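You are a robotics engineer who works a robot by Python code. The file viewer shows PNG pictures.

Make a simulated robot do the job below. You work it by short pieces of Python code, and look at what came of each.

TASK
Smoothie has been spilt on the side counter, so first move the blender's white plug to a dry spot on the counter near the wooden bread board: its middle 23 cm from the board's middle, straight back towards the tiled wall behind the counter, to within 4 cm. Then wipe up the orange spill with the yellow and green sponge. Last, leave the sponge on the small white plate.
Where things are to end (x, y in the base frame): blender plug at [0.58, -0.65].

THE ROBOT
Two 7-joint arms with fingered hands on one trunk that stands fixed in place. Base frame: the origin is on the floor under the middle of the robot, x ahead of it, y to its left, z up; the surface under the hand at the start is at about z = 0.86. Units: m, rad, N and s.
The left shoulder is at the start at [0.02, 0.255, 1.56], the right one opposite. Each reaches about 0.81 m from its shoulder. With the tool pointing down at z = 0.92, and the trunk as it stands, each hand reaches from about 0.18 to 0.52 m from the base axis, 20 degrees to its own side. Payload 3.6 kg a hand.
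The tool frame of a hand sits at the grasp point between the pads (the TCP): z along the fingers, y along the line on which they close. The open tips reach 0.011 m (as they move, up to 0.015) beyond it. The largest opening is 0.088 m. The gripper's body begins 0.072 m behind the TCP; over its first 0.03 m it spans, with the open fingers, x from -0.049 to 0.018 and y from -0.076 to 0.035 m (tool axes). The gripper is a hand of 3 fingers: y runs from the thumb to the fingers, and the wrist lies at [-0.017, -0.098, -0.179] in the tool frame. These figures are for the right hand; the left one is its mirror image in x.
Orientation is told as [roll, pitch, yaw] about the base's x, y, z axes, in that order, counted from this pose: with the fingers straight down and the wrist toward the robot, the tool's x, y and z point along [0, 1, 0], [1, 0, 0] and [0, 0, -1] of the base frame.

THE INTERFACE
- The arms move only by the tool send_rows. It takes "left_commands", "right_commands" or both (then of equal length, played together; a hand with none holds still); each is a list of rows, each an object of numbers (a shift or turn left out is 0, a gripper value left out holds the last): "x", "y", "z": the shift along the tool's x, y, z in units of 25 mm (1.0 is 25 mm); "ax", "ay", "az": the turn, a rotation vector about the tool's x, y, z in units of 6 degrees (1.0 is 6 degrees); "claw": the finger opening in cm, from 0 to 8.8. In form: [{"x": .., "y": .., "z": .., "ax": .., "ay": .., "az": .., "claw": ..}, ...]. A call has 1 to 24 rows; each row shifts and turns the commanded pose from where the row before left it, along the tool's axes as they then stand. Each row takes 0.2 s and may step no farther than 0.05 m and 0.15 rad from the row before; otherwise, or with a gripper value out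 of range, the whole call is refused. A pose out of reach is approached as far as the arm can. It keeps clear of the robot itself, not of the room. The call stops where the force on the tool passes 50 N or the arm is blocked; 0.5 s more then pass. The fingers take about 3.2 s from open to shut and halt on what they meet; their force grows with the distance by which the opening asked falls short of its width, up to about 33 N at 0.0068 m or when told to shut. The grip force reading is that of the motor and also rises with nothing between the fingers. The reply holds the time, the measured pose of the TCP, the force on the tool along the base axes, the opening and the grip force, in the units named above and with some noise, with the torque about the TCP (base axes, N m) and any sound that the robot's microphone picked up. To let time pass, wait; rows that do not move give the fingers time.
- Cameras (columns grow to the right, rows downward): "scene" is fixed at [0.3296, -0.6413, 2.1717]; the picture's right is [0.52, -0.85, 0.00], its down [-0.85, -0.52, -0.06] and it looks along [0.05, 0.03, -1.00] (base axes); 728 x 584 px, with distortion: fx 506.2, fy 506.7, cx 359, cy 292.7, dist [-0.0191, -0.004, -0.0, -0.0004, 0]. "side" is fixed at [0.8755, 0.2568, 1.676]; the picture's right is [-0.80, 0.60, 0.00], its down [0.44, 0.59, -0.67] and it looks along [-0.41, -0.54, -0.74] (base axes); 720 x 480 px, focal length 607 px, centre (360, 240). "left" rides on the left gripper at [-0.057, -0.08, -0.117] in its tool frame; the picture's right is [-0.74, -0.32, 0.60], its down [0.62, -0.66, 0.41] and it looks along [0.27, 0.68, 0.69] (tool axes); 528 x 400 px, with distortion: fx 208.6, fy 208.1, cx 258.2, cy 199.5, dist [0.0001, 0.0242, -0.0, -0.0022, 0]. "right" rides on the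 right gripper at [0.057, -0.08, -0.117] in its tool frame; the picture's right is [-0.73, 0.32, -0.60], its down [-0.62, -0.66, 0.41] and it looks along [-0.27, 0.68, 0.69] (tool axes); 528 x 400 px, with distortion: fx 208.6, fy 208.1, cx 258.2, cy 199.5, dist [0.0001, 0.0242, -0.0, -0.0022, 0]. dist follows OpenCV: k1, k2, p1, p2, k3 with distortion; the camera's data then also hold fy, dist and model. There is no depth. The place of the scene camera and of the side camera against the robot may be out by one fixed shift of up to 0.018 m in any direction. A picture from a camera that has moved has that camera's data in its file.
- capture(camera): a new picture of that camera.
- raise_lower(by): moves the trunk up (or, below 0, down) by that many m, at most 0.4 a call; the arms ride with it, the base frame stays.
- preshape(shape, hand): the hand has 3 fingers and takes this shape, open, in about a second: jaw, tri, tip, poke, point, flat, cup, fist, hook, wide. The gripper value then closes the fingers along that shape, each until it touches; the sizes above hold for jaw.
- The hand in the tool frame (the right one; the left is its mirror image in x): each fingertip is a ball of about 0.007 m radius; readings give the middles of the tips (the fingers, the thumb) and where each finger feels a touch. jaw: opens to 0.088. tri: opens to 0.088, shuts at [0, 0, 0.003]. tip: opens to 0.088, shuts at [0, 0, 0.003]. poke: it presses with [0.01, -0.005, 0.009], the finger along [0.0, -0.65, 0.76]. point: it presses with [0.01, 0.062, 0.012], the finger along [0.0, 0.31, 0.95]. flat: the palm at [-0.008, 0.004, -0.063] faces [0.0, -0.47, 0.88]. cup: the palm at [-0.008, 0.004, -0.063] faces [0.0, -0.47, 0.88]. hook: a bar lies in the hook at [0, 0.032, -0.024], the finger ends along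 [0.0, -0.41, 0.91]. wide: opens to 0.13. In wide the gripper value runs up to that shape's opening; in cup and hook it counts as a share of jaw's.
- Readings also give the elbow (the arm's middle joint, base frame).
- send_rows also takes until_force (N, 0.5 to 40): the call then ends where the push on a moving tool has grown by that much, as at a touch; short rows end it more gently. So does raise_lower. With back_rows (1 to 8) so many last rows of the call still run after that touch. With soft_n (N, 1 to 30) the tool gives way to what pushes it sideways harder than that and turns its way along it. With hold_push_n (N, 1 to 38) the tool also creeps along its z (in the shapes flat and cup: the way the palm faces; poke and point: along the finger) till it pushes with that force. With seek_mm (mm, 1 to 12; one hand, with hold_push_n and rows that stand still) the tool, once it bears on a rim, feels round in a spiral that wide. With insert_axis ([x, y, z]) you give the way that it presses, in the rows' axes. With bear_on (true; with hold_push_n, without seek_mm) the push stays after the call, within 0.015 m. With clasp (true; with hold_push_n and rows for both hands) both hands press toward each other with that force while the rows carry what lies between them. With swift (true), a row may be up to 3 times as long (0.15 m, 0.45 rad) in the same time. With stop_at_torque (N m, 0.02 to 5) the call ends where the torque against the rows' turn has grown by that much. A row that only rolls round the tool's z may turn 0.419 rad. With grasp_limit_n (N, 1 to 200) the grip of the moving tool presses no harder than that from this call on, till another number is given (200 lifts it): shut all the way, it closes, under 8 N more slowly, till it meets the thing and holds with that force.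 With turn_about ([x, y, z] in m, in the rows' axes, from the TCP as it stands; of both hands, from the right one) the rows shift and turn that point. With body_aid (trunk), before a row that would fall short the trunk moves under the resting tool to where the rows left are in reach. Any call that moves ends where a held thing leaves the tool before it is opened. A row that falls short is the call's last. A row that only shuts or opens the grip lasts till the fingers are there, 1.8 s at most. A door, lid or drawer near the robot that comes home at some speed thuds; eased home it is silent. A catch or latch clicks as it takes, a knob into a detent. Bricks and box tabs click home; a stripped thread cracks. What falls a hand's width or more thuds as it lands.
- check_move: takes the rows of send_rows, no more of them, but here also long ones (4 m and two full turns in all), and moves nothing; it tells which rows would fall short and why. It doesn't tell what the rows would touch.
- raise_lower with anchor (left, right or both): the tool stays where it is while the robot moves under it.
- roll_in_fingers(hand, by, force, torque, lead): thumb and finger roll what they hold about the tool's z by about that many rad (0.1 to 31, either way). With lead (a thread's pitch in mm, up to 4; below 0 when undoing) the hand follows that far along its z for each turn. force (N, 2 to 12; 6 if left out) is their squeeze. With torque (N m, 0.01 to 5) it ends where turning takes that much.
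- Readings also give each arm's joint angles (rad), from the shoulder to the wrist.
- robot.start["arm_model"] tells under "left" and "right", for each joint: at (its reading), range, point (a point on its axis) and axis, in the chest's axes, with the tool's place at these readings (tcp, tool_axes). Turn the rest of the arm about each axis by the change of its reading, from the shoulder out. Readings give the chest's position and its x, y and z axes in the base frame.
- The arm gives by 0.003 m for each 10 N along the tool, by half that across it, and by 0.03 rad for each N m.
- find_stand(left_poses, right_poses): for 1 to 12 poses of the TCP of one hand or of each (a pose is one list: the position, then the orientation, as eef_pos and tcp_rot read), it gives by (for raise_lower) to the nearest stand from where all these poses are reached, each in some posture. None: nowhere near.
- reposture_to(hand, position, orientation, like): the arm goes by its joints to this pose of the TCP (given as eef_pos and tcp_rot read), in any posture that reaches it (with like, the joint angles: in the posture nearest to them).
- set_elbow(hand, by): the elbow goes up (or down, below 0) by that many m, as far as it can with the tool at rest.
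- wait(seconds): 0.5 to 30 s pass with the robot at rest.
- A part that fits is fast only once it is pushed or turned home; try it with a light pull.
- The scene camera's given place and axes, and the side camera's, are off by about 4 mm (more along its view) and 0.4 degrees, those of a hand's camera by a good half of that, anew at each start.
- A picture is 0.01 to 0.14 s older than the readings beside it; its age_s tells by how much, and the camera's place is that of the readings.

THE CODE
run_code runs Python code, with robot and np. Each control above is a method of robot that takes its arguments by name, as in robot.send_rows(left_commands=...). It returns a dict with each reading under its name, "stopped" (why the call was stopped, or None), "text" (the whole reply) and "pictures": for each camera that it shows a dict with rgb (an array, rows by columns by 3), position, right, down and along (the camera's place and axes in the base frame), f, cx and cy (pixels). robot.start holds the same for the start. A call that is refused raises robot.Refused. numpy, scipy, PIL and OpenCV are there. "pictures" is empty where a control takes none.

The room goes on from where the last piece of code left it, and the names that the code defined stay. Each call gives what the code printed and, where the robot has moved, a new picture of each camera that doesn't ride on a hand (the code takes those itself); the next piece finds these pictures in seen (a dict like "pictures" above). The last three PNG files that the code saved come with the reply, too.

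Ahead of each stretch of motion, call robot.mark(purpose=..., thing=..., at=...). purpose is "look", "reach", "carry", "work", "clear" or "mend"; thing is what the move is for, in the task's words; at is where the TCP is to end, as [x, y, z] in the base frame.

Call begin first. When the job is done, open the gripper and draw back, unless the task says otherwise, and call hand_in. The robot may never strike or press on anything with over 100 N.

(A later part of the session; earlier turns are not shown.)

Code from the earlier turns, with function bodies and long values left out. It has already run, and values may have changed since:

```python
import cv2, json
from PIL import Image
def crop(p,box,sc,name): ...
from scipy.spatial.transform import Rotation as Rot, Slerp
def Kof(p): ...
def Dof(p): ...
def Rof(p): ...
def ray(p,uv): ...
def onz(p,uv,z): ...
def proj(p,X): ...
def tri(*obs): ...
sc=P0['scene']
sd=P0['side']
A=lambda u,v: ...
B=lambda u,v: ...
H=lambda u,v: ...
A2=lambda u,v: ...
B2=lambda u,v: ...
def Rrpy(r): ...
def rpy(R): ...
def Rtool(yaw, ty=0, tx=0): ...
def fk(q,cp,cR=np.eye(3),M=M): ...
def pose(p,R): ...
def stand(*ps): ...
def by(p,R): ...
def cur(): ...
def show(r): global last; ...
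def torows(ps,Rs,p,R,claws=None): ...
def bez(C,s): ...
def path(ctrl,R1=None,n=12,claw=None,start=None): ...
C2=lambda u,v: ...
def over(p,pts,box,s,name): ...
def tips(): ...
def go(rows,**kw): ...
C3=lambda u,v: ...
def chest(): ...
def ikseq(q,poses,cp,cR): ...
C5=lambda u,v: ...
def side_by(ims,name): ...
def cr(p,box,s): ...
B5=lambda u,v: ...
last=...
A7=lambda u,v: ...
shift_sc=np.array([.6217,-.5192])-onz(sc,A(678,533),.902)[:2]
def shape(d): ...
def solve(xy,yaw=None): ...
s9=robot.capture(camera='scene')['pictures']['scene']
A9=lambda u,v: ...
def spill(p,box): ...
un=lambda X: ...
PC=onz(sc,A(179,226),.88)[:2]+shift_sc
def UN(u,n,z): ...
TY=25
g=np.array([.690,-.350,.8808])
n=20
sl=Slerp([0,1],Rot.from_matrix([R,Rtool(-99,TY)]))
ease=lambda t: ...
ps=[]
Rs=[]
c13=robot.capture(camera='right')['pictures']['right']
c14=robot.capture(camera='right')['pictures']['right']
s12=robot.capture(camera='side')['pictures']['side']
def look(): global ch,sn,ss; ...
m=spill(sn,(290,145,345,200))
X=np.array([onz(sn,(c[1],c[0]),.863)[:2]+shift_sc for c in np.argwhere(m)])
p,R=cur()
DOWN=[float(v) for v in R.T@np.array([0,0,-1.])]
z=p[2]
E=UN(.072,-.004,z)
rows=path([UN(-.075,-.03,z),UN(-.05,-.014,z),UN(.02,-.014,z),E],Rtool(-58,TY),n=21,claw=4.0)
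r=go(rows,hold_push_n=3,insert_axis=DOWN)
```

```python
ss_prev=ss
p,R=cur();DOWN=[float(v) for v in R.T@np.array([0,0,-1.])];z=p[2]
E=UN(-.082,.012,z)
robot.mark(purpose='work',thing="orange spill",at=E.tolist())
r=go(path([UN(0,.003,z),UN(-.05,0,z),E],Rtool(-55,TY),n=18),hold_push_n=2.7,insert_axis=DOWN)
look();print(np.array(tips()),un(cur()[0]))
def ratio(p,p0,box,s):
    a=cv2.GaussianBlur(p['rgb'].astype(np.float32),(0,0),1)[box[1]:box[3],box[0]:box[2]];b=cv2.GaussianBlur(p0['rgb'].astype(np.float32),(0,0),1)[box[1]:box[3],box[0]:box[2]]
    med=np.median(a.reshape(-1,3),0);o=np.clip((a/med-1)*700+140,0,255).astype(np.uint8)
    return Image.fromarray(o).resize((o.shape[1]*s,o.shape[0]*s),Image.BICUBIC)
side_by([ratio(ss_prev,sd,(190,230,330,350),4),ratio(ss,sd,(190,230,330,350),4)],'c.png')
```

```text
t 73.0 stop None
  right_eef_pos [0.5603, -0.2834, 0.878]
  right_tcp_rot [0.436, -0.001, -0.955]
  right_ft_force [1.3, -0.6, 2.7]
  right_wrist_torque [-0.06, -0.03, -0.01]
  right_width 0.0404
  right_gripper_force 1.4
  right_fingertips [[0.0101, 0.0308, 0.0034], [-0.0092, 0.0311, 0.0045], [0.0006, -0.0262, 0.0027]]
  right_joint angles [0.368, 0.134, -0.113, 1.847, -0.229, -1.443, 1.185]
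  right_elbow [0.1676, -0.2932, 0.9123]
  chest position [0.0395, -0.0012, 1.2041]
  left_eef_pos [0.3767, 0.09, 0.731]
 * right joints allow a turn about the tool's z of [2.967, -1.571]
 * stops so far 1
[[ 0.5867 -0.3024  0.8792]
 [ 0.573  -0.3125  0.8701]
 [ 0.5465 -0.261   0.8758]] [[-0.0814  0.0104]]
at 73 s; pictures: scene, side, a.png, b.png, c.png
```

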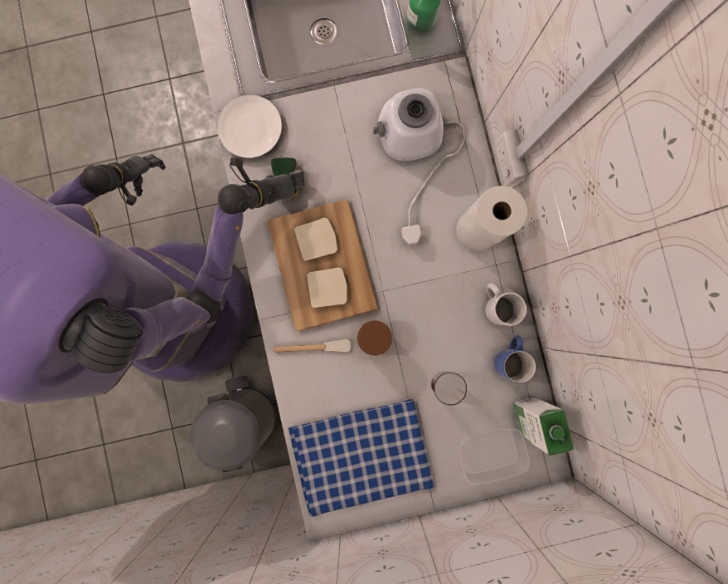

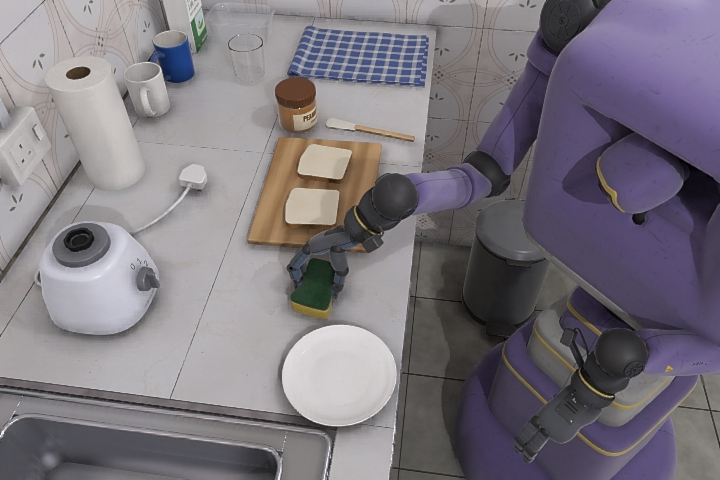

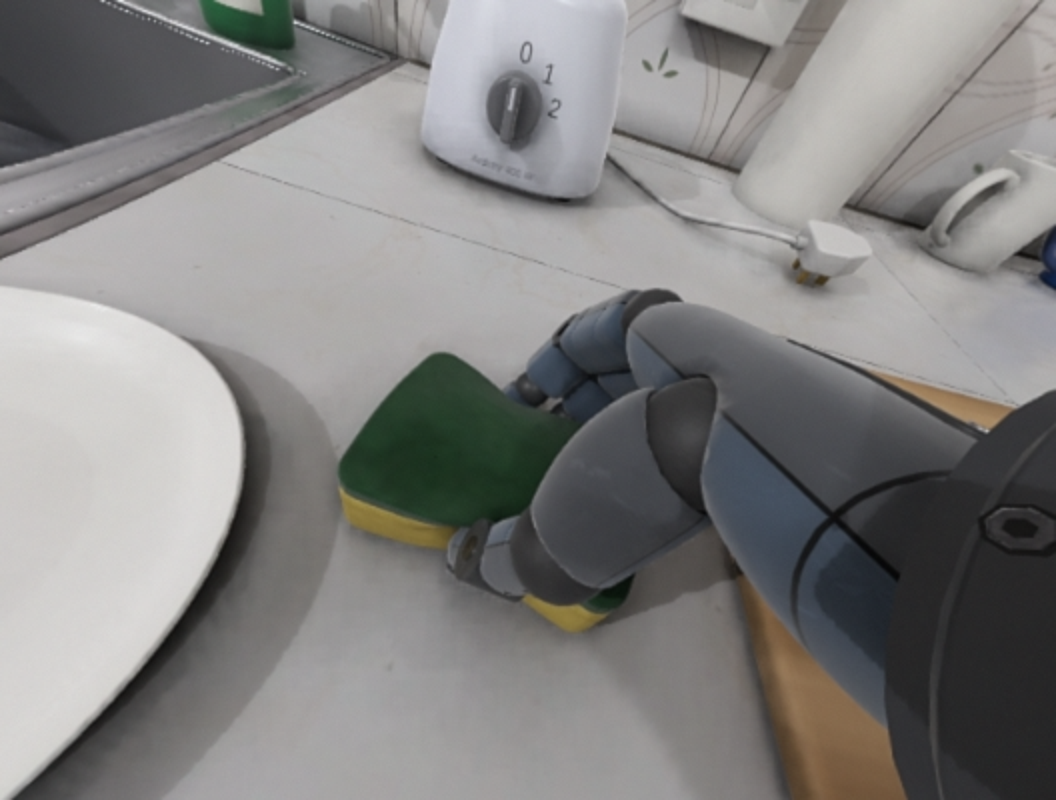

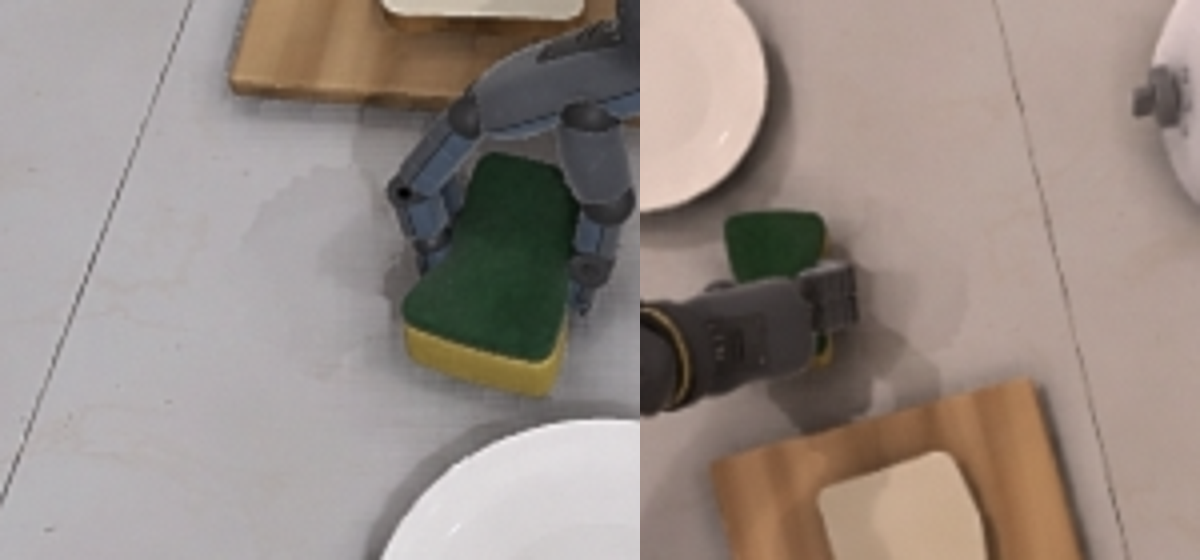

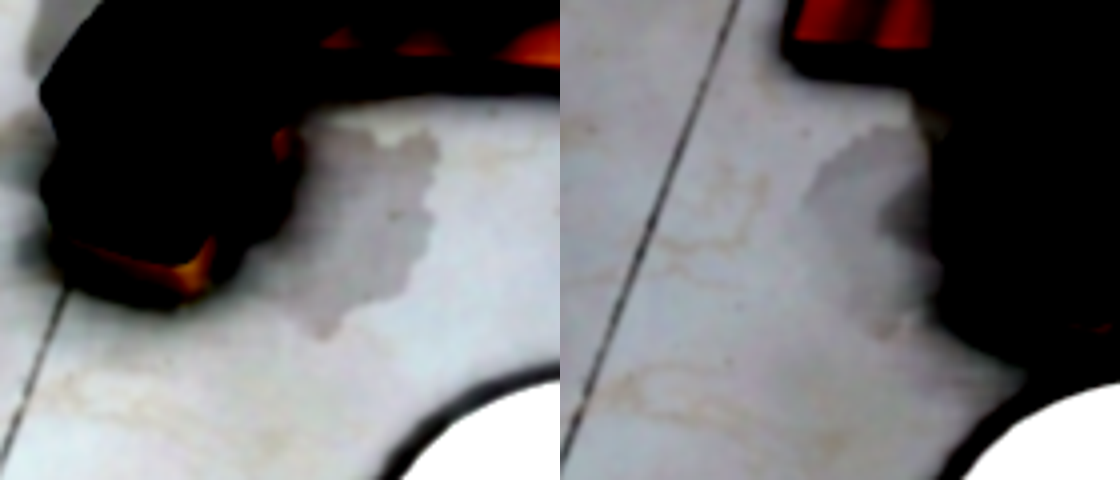

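```python
p,R=cur();E=np.r_[PC+[-.001,-.001],.897]
robot.mark(purpose='carry',thing="yellow and green sponge, to the small white plate",at=[float(E[0]),float(E[1]),.886])
r=go(path([p+[0,0,.075],E+[0,0,.06],E],Rtool(-42,TY),n=16))
look();print(np.array(tips()));ratio(ss,sd,(190,230,350,350),5).save('c.png')
```

```text
t 76.6 stop None
  right_eef_pos [0.6287, -0.1308, 0.8938]
  right_tcp_rot [0.434, 0.003, -0.738]
  right_ft_force [-0.3, 0.0, 0.0]
  right_wrist_torque [-0.04, -0.02, -0.01]
  right_width 0.0375
  right_gripper_force 1.3
  right_fingertips [[0.0101, 0.0293, 0.0036], [-0.0104, 0.0302, 0.0036], [0.0007, -0.0253, 0.0029]]
  right_joint angles [0.778, 0.204, -0.686, 1.501, -0.002, -1.421, 1.524]
  right_elbow [0.2674, -0.3005, 0.9805]
  chest position [0.0401, -0.0009, 1.2045]
  left_eef_pos [0.3767, 0.0902, 0.7309]
 * right joints allow a turn about the tool's z of [1.571, -1.396]
 * stops so far 1
[[ 0.6576 -0.1426  0.8947]
 [ 0.6457 -0.157   0.8861]
 [ 0.6112 -0.1124  0.8915]]
at 77 s; pictures: scene, side, a.png, b.png, c.png
```

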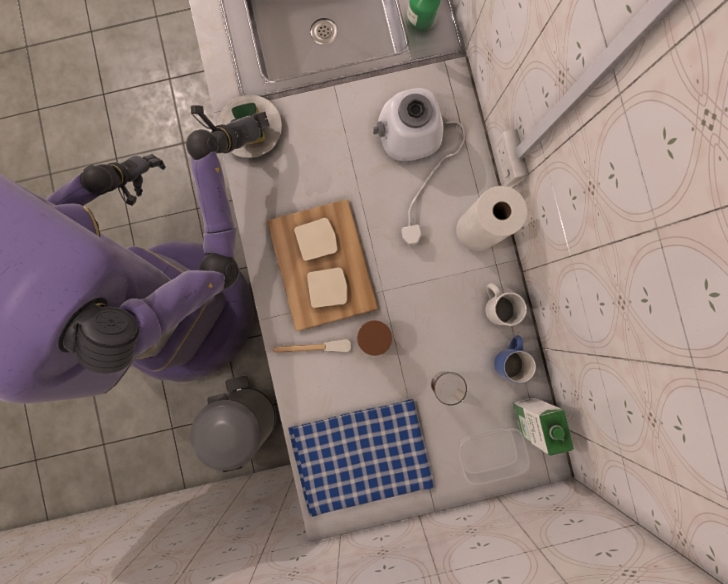

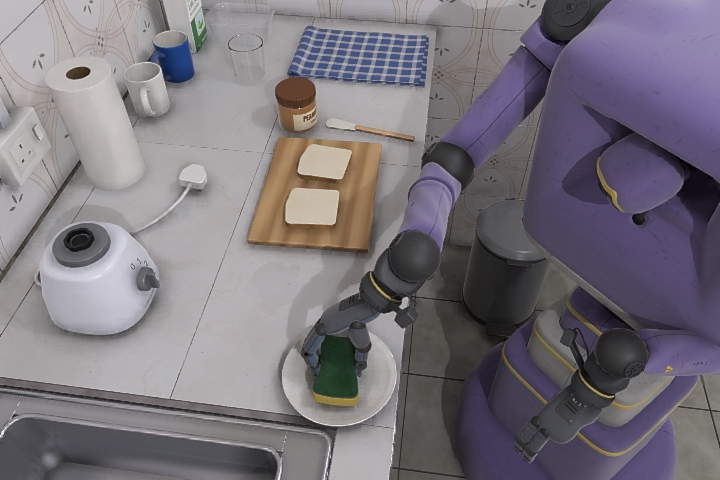

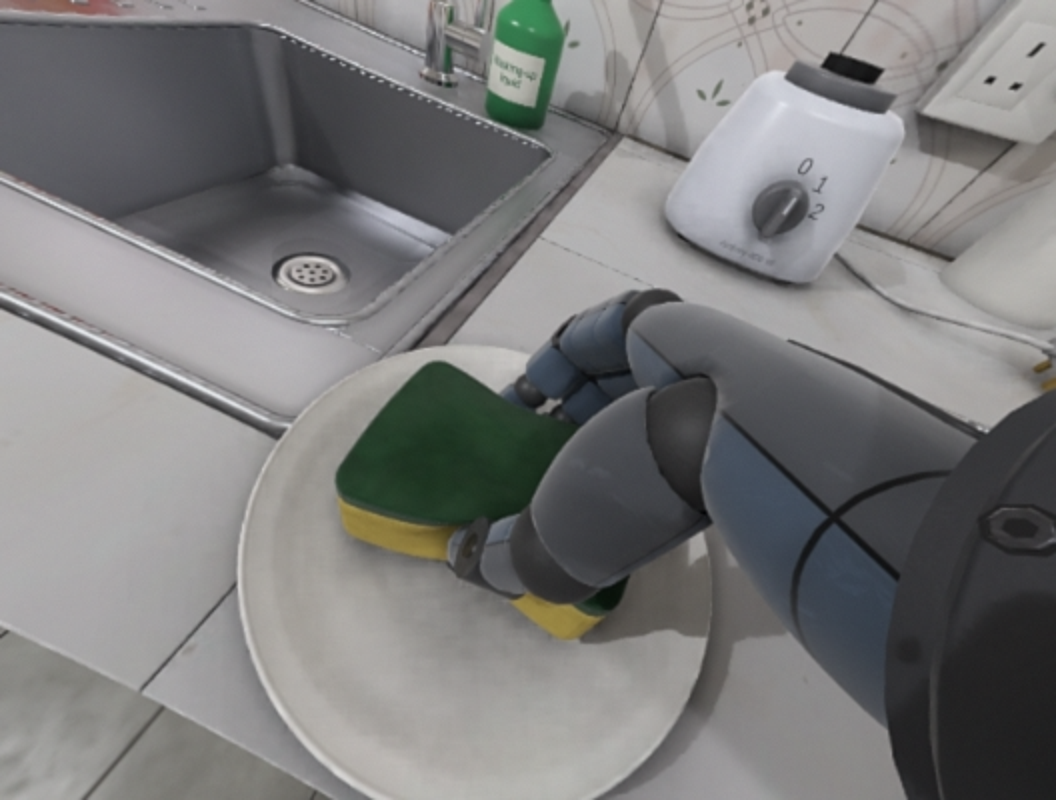

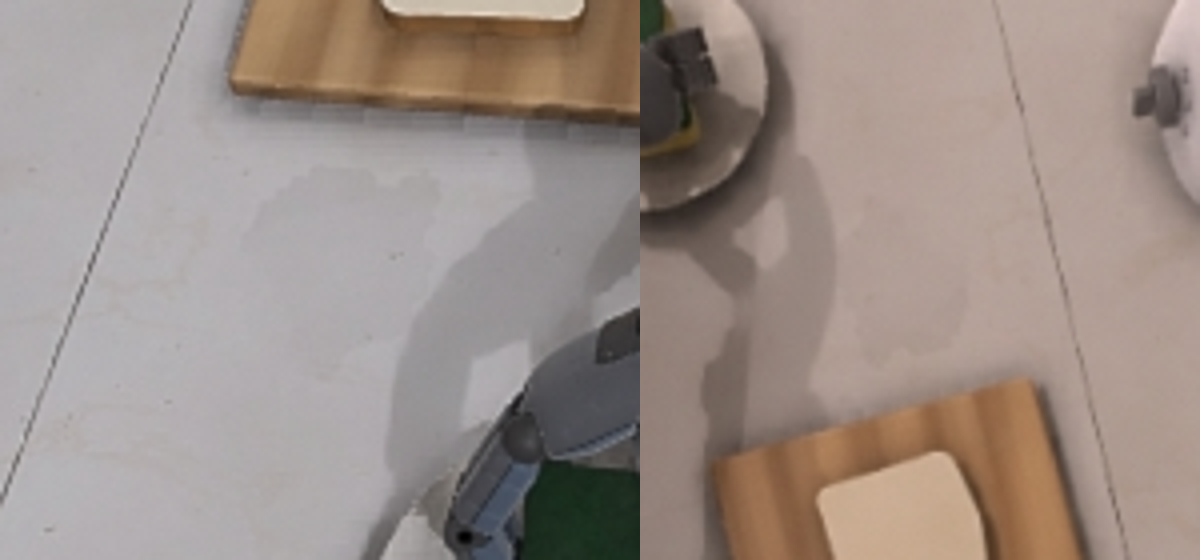

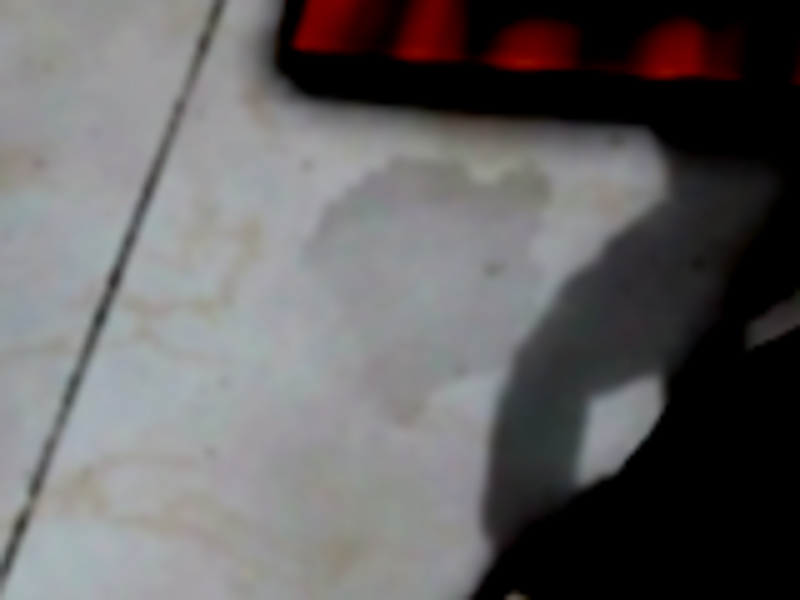

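```python
p,R=cur()
r=go(torows([p-[0,0,d] for d in(.003,.0055,.0075,.0085)],[R]*4,p,R),until_force=2)
robot.mark(purpose='clear',thing="yellow and green sponge",at=r['right_eef_pos'])
r=go([{'claw':8.0}])
look();print(np.array(tips()))
```

```text
t 77.9 stop None
  right_eef_pos [0.6299, -0.131, 0.8864]
  right_tcp_rot [0.434, 0.003, -0.738]
  right_ft_force [-1.0, -0.1, 0.0]
  right_wrist_torque [0.01, 0.02, -0.01]
  right_width 0.0387
  right_gripper_force 1.2
  right_fingertips [[0.0101, 0.028, 0.004], [-0.0097, 0.0293, 0.0042], [0.0007, -0.0253, 0.0029]]
  right_joint angles [0.768, 0.204, -0.689, 1.491, -0.009, -1.401, 1.529]
  right_elbow [0.2678, -0.3011, 0.9757]
  chest position [0.04, -0.0009, 1.2045]
  left_eef_pos [0.3767, 0.0901, 0.7309]
 * right joints allow a turn about the tool's z of [1.571, -1.396]
 * stops so far 1
t 79.1 stop None
  right_eef_pos [0.6298, -0.131, 0.8863]
  right_tcp_rot [0.434, 0.003, -0.738]
  right_ft_force [-0.6, -0.1, -0.7]
  right_wrist_torque [0.0, -0.01, -0.01]
  right_width 0.0798
  right_gripper_force 0.1
  right_fingertips [[0.0102, 0.0474, 0.0018], [-0.0112, 0.047, 0.0033], [0.0001, -0.0496, 0.0015]]
  right_joint angles [0.768, 0.204, -0.689, 1.491, -0.009, -1.401, 1.529]
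  right_elbow [0.2678, -0.3011, 0.9757]
  chest position [0.04, -0.0009, 1.2045]
  left_eef_pos [0.3767, 0.0901, 0.7309]
 * left_mean force [-0.17, 0.31, -0.08]
 * right_mean force [-0.09, 0.09, 0.37]
 * right joints allow a turn about the tool's z of [1.571, -1.396]
 * stops so far 1
[[ 0.6716 -0.1555  0.8888]
 [ 0.6587 -0.1691  0.8785]
 [ 0.5936 -0.0971  0.8851]]
at 79 s; pictures: scene, side, a.png, b.png
```

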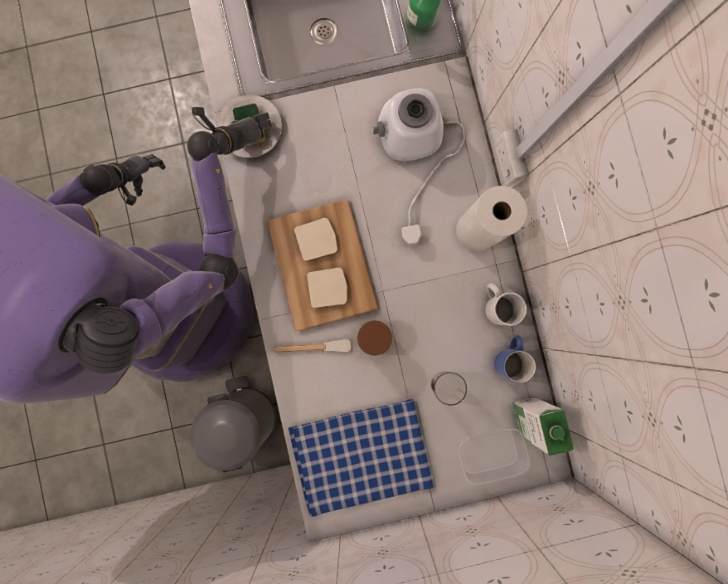

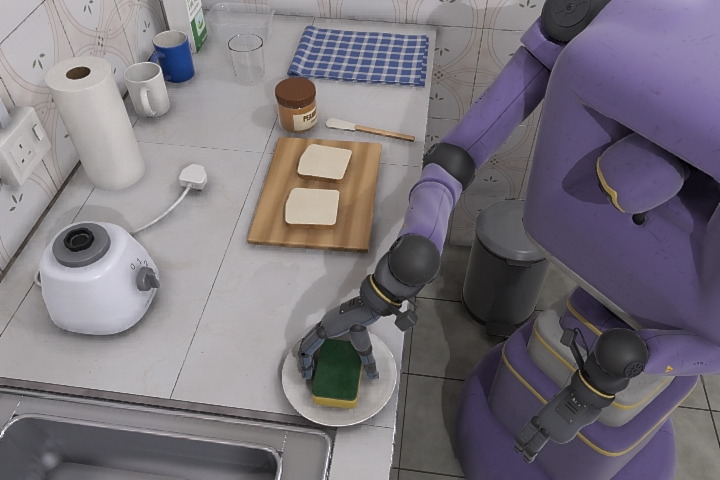

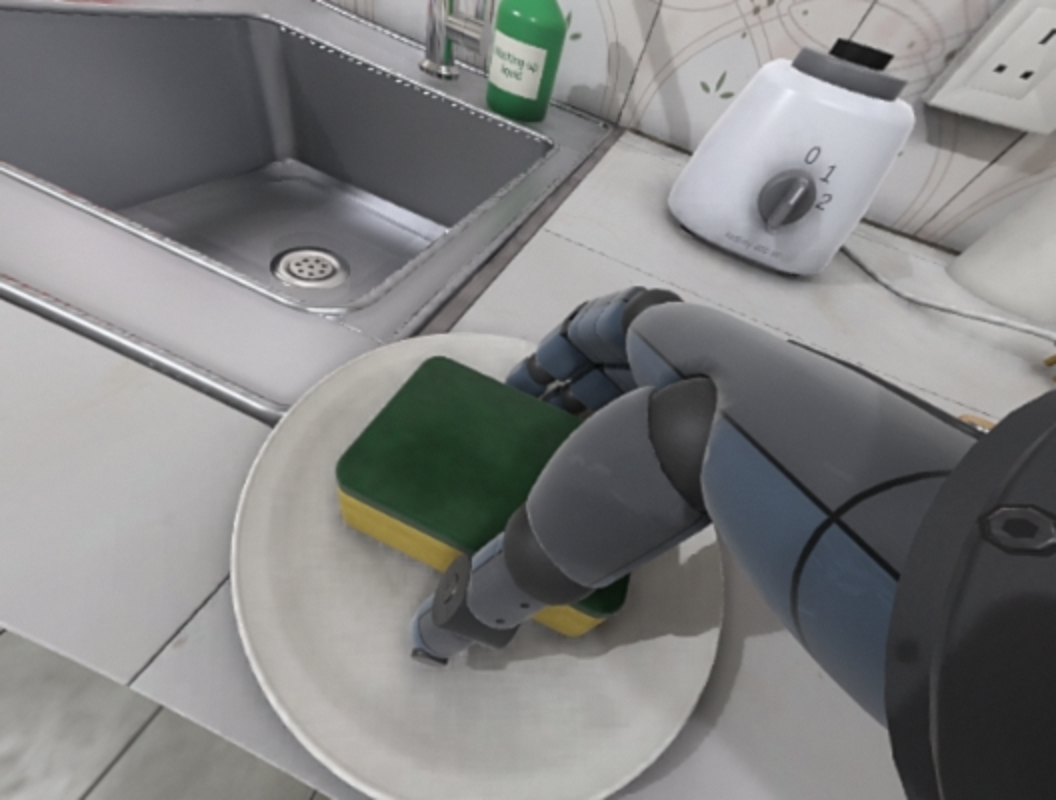

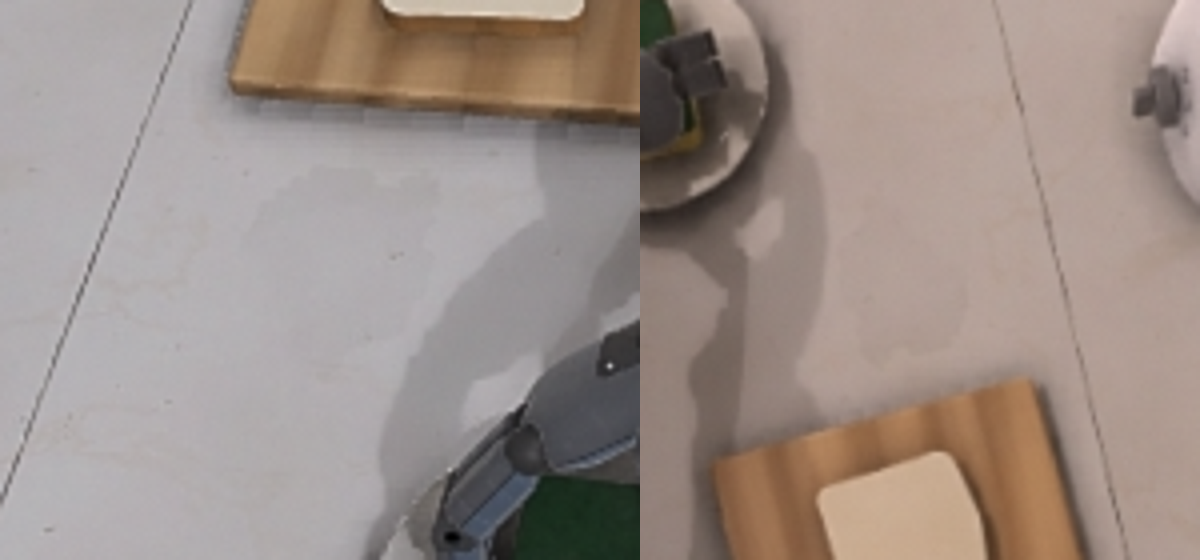

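```python
p,R=cur();E=np.array([.585,-.20,1.01])
robot.mark(purpose='clear',thing="yellow and green sponge",at=E.tolist())
r=go(path([p+[0,0,.08],E],None,n=9))
sn=robot.capture(camera='scene')['pictures']['scene'];ss=robot.capture(camera='side')['pictures']['side']
side_by([cr(s9,(385,205,435,255),10),cr(sn,(385,205,435,255),10)],'a.png')
gray=lambda p,b:cv2.cvtColor(np.array(cr(p,b,8)),cv2.COLOR_RGB2GRAY)
mt=cv2.matchTemplate(gray(sn,(389,212,435,258)),gray(s9,(399,222,425,248)),cv2.TM_CCOEFF_NORMED);d=np.array(cv2.minMaxLoc(mt)[3])/8-10
pc=onz(sn,np.array(A9(422,472))+d,.902)[:2]+shift_sc;print(d,mt.max(),'plug',pc,np.linalg.norm(pc-[.58,-.65]),np.linalg.norm(pc-[.5834,-.6483]))
side_by([cr(sc,(200,0,600,550),1),cr(sn,(200,0,600,550),1),Image.fromarray(np.clip(np.abs(sc['rgb'].astype(int)-sn['rgb'])*3,0,255).astype(np.uint8)).crop((200,0,600,550))],'b.png')
crop(ss,(170,220,420,440),4,'c.png');print('orange px',spill(sn,(280,130,370,198)).sum(),spill(ss,(180,255,380,330)).sum())
```

```text
t 81.8 stop None
  right_eef_pos [0.5858, -0.2027, 1.0104]
  right_tcp_rot [0.436, 0.005, -0.729]
  right_ft_force [0.4, 0.6, -0.8]
  right_wrist_torque [0.05, 0.02, -0.01]
  right_width 0.0794
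  right_gripper_force 0.0
  right_fingertips [[0.0102, 0.0474, 0.0018], [-0.0112, 0.047, 0.0033], [0.0001, -0.0496, 0.0015]]
  right_joint angles [0.82, 0.384, -0.52, 1.894, 0.195, -1.752, 1.395]
  right_elbow [0.2688, -0.3587, 0.999]
  chest position [0.04, -0.0012, 1.2044]
  left_eef_pos [0.3768, 0.0899, 0.7309]
 * right joints allow a turn about the tool's z of [0.349, -4.189]
 * stops so far 1
[ 0.   -0.25] 0.95130205 plug [ 0.6029 -0.64  ] 0.025023209337384528 0.021228289873737406
orange px 0 0
at 82 s; pictures: scene, side, a.png, b.png, c.png
```

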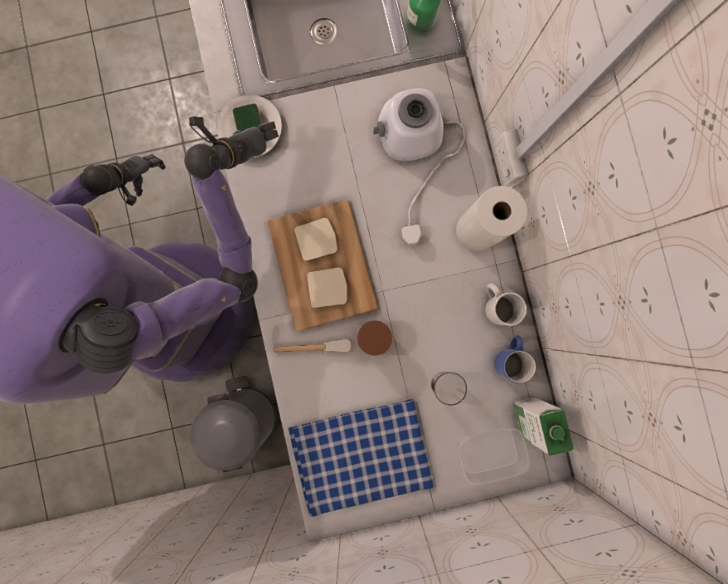

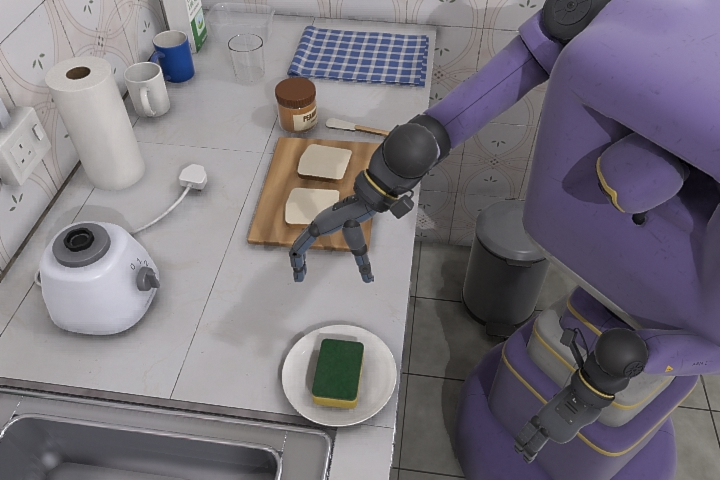

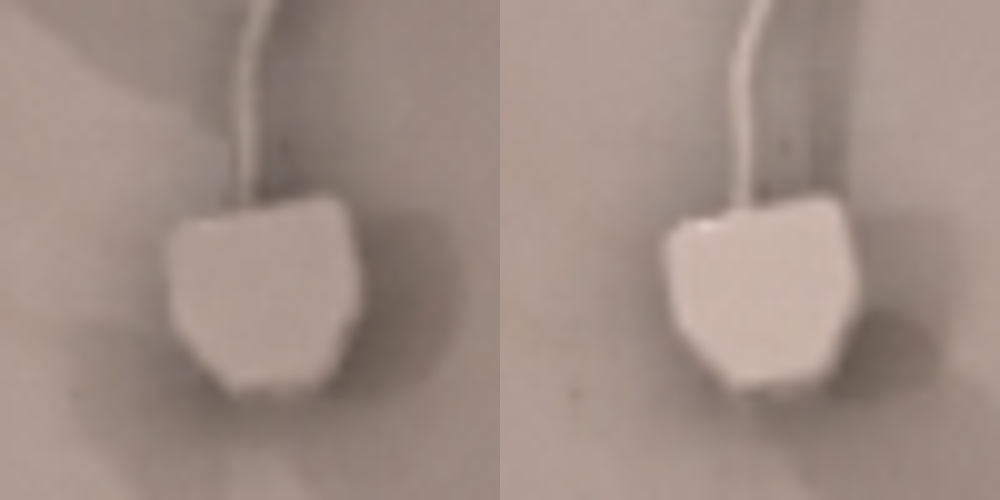

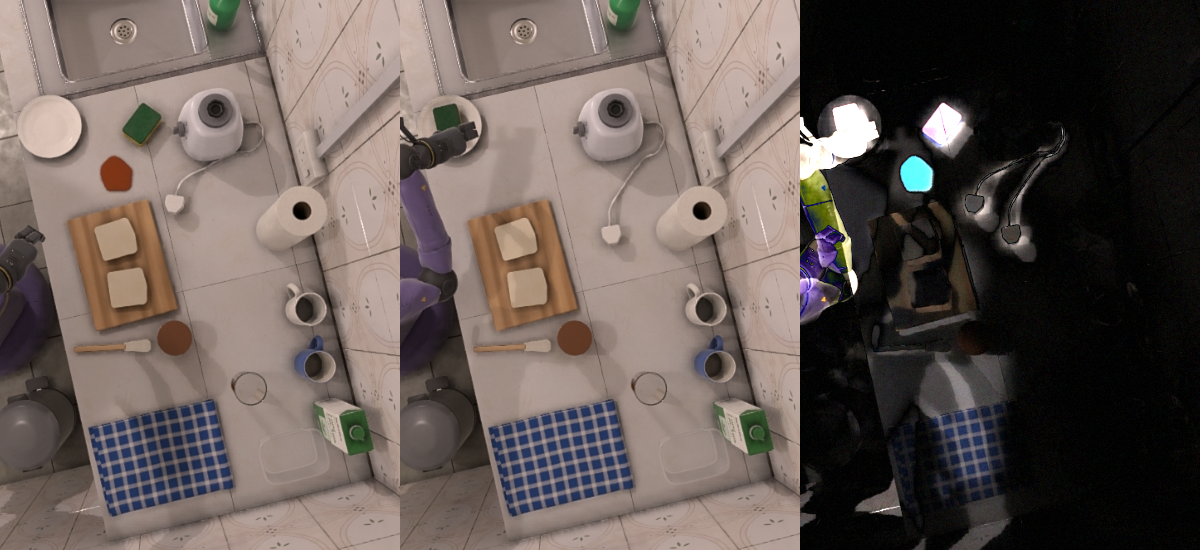

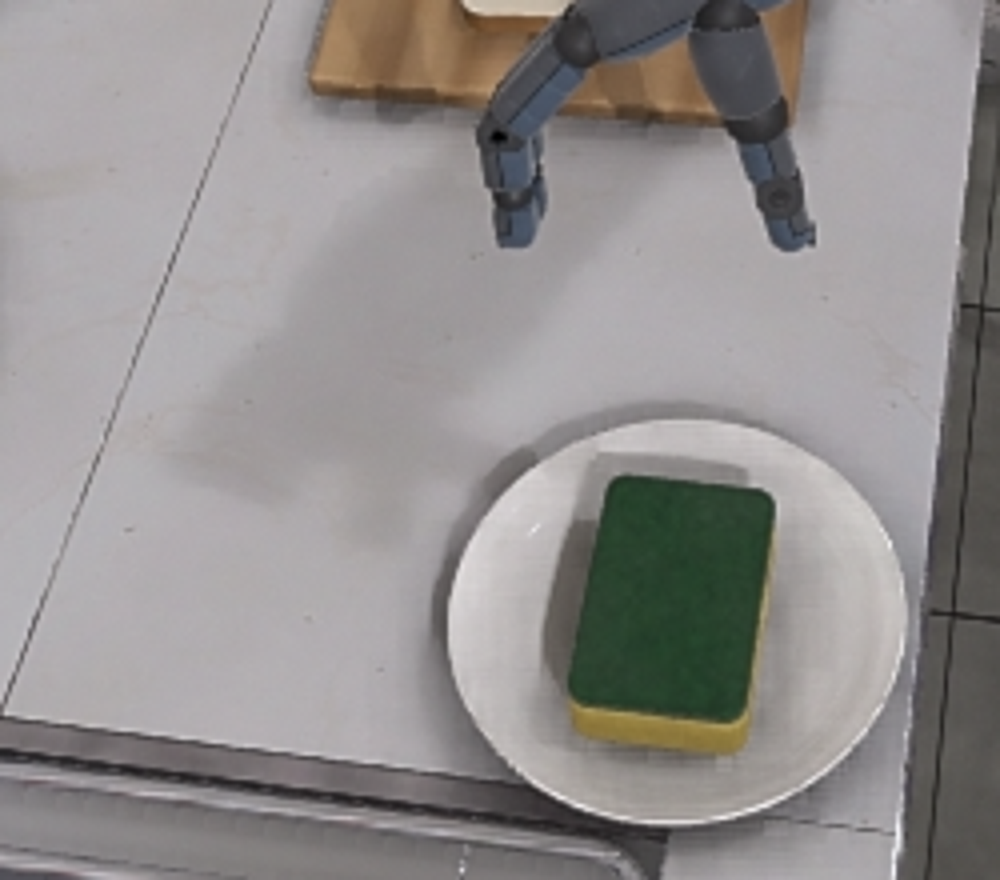

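```python
side_by([cr(sc,(260,190,400,370),4),cr(sn,(260,190,400,370),4)],'a.png')
```

```text
at 82 s; pictures: a.png
```

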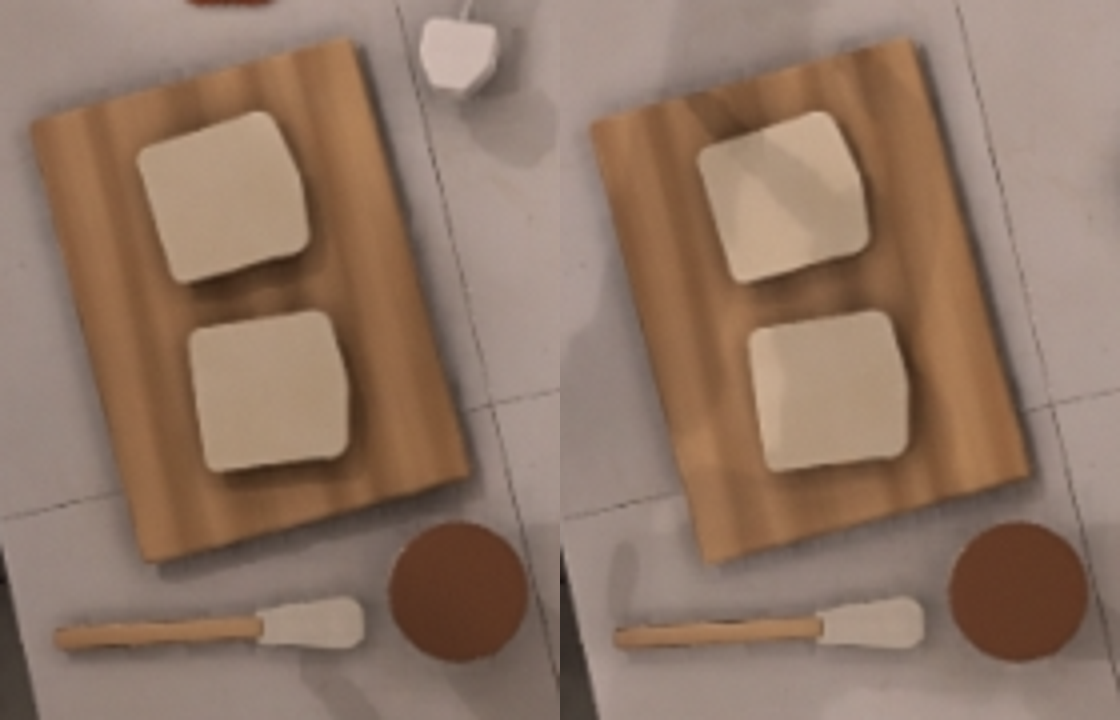

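Request:
hand_in()

```text
Handed in.
```

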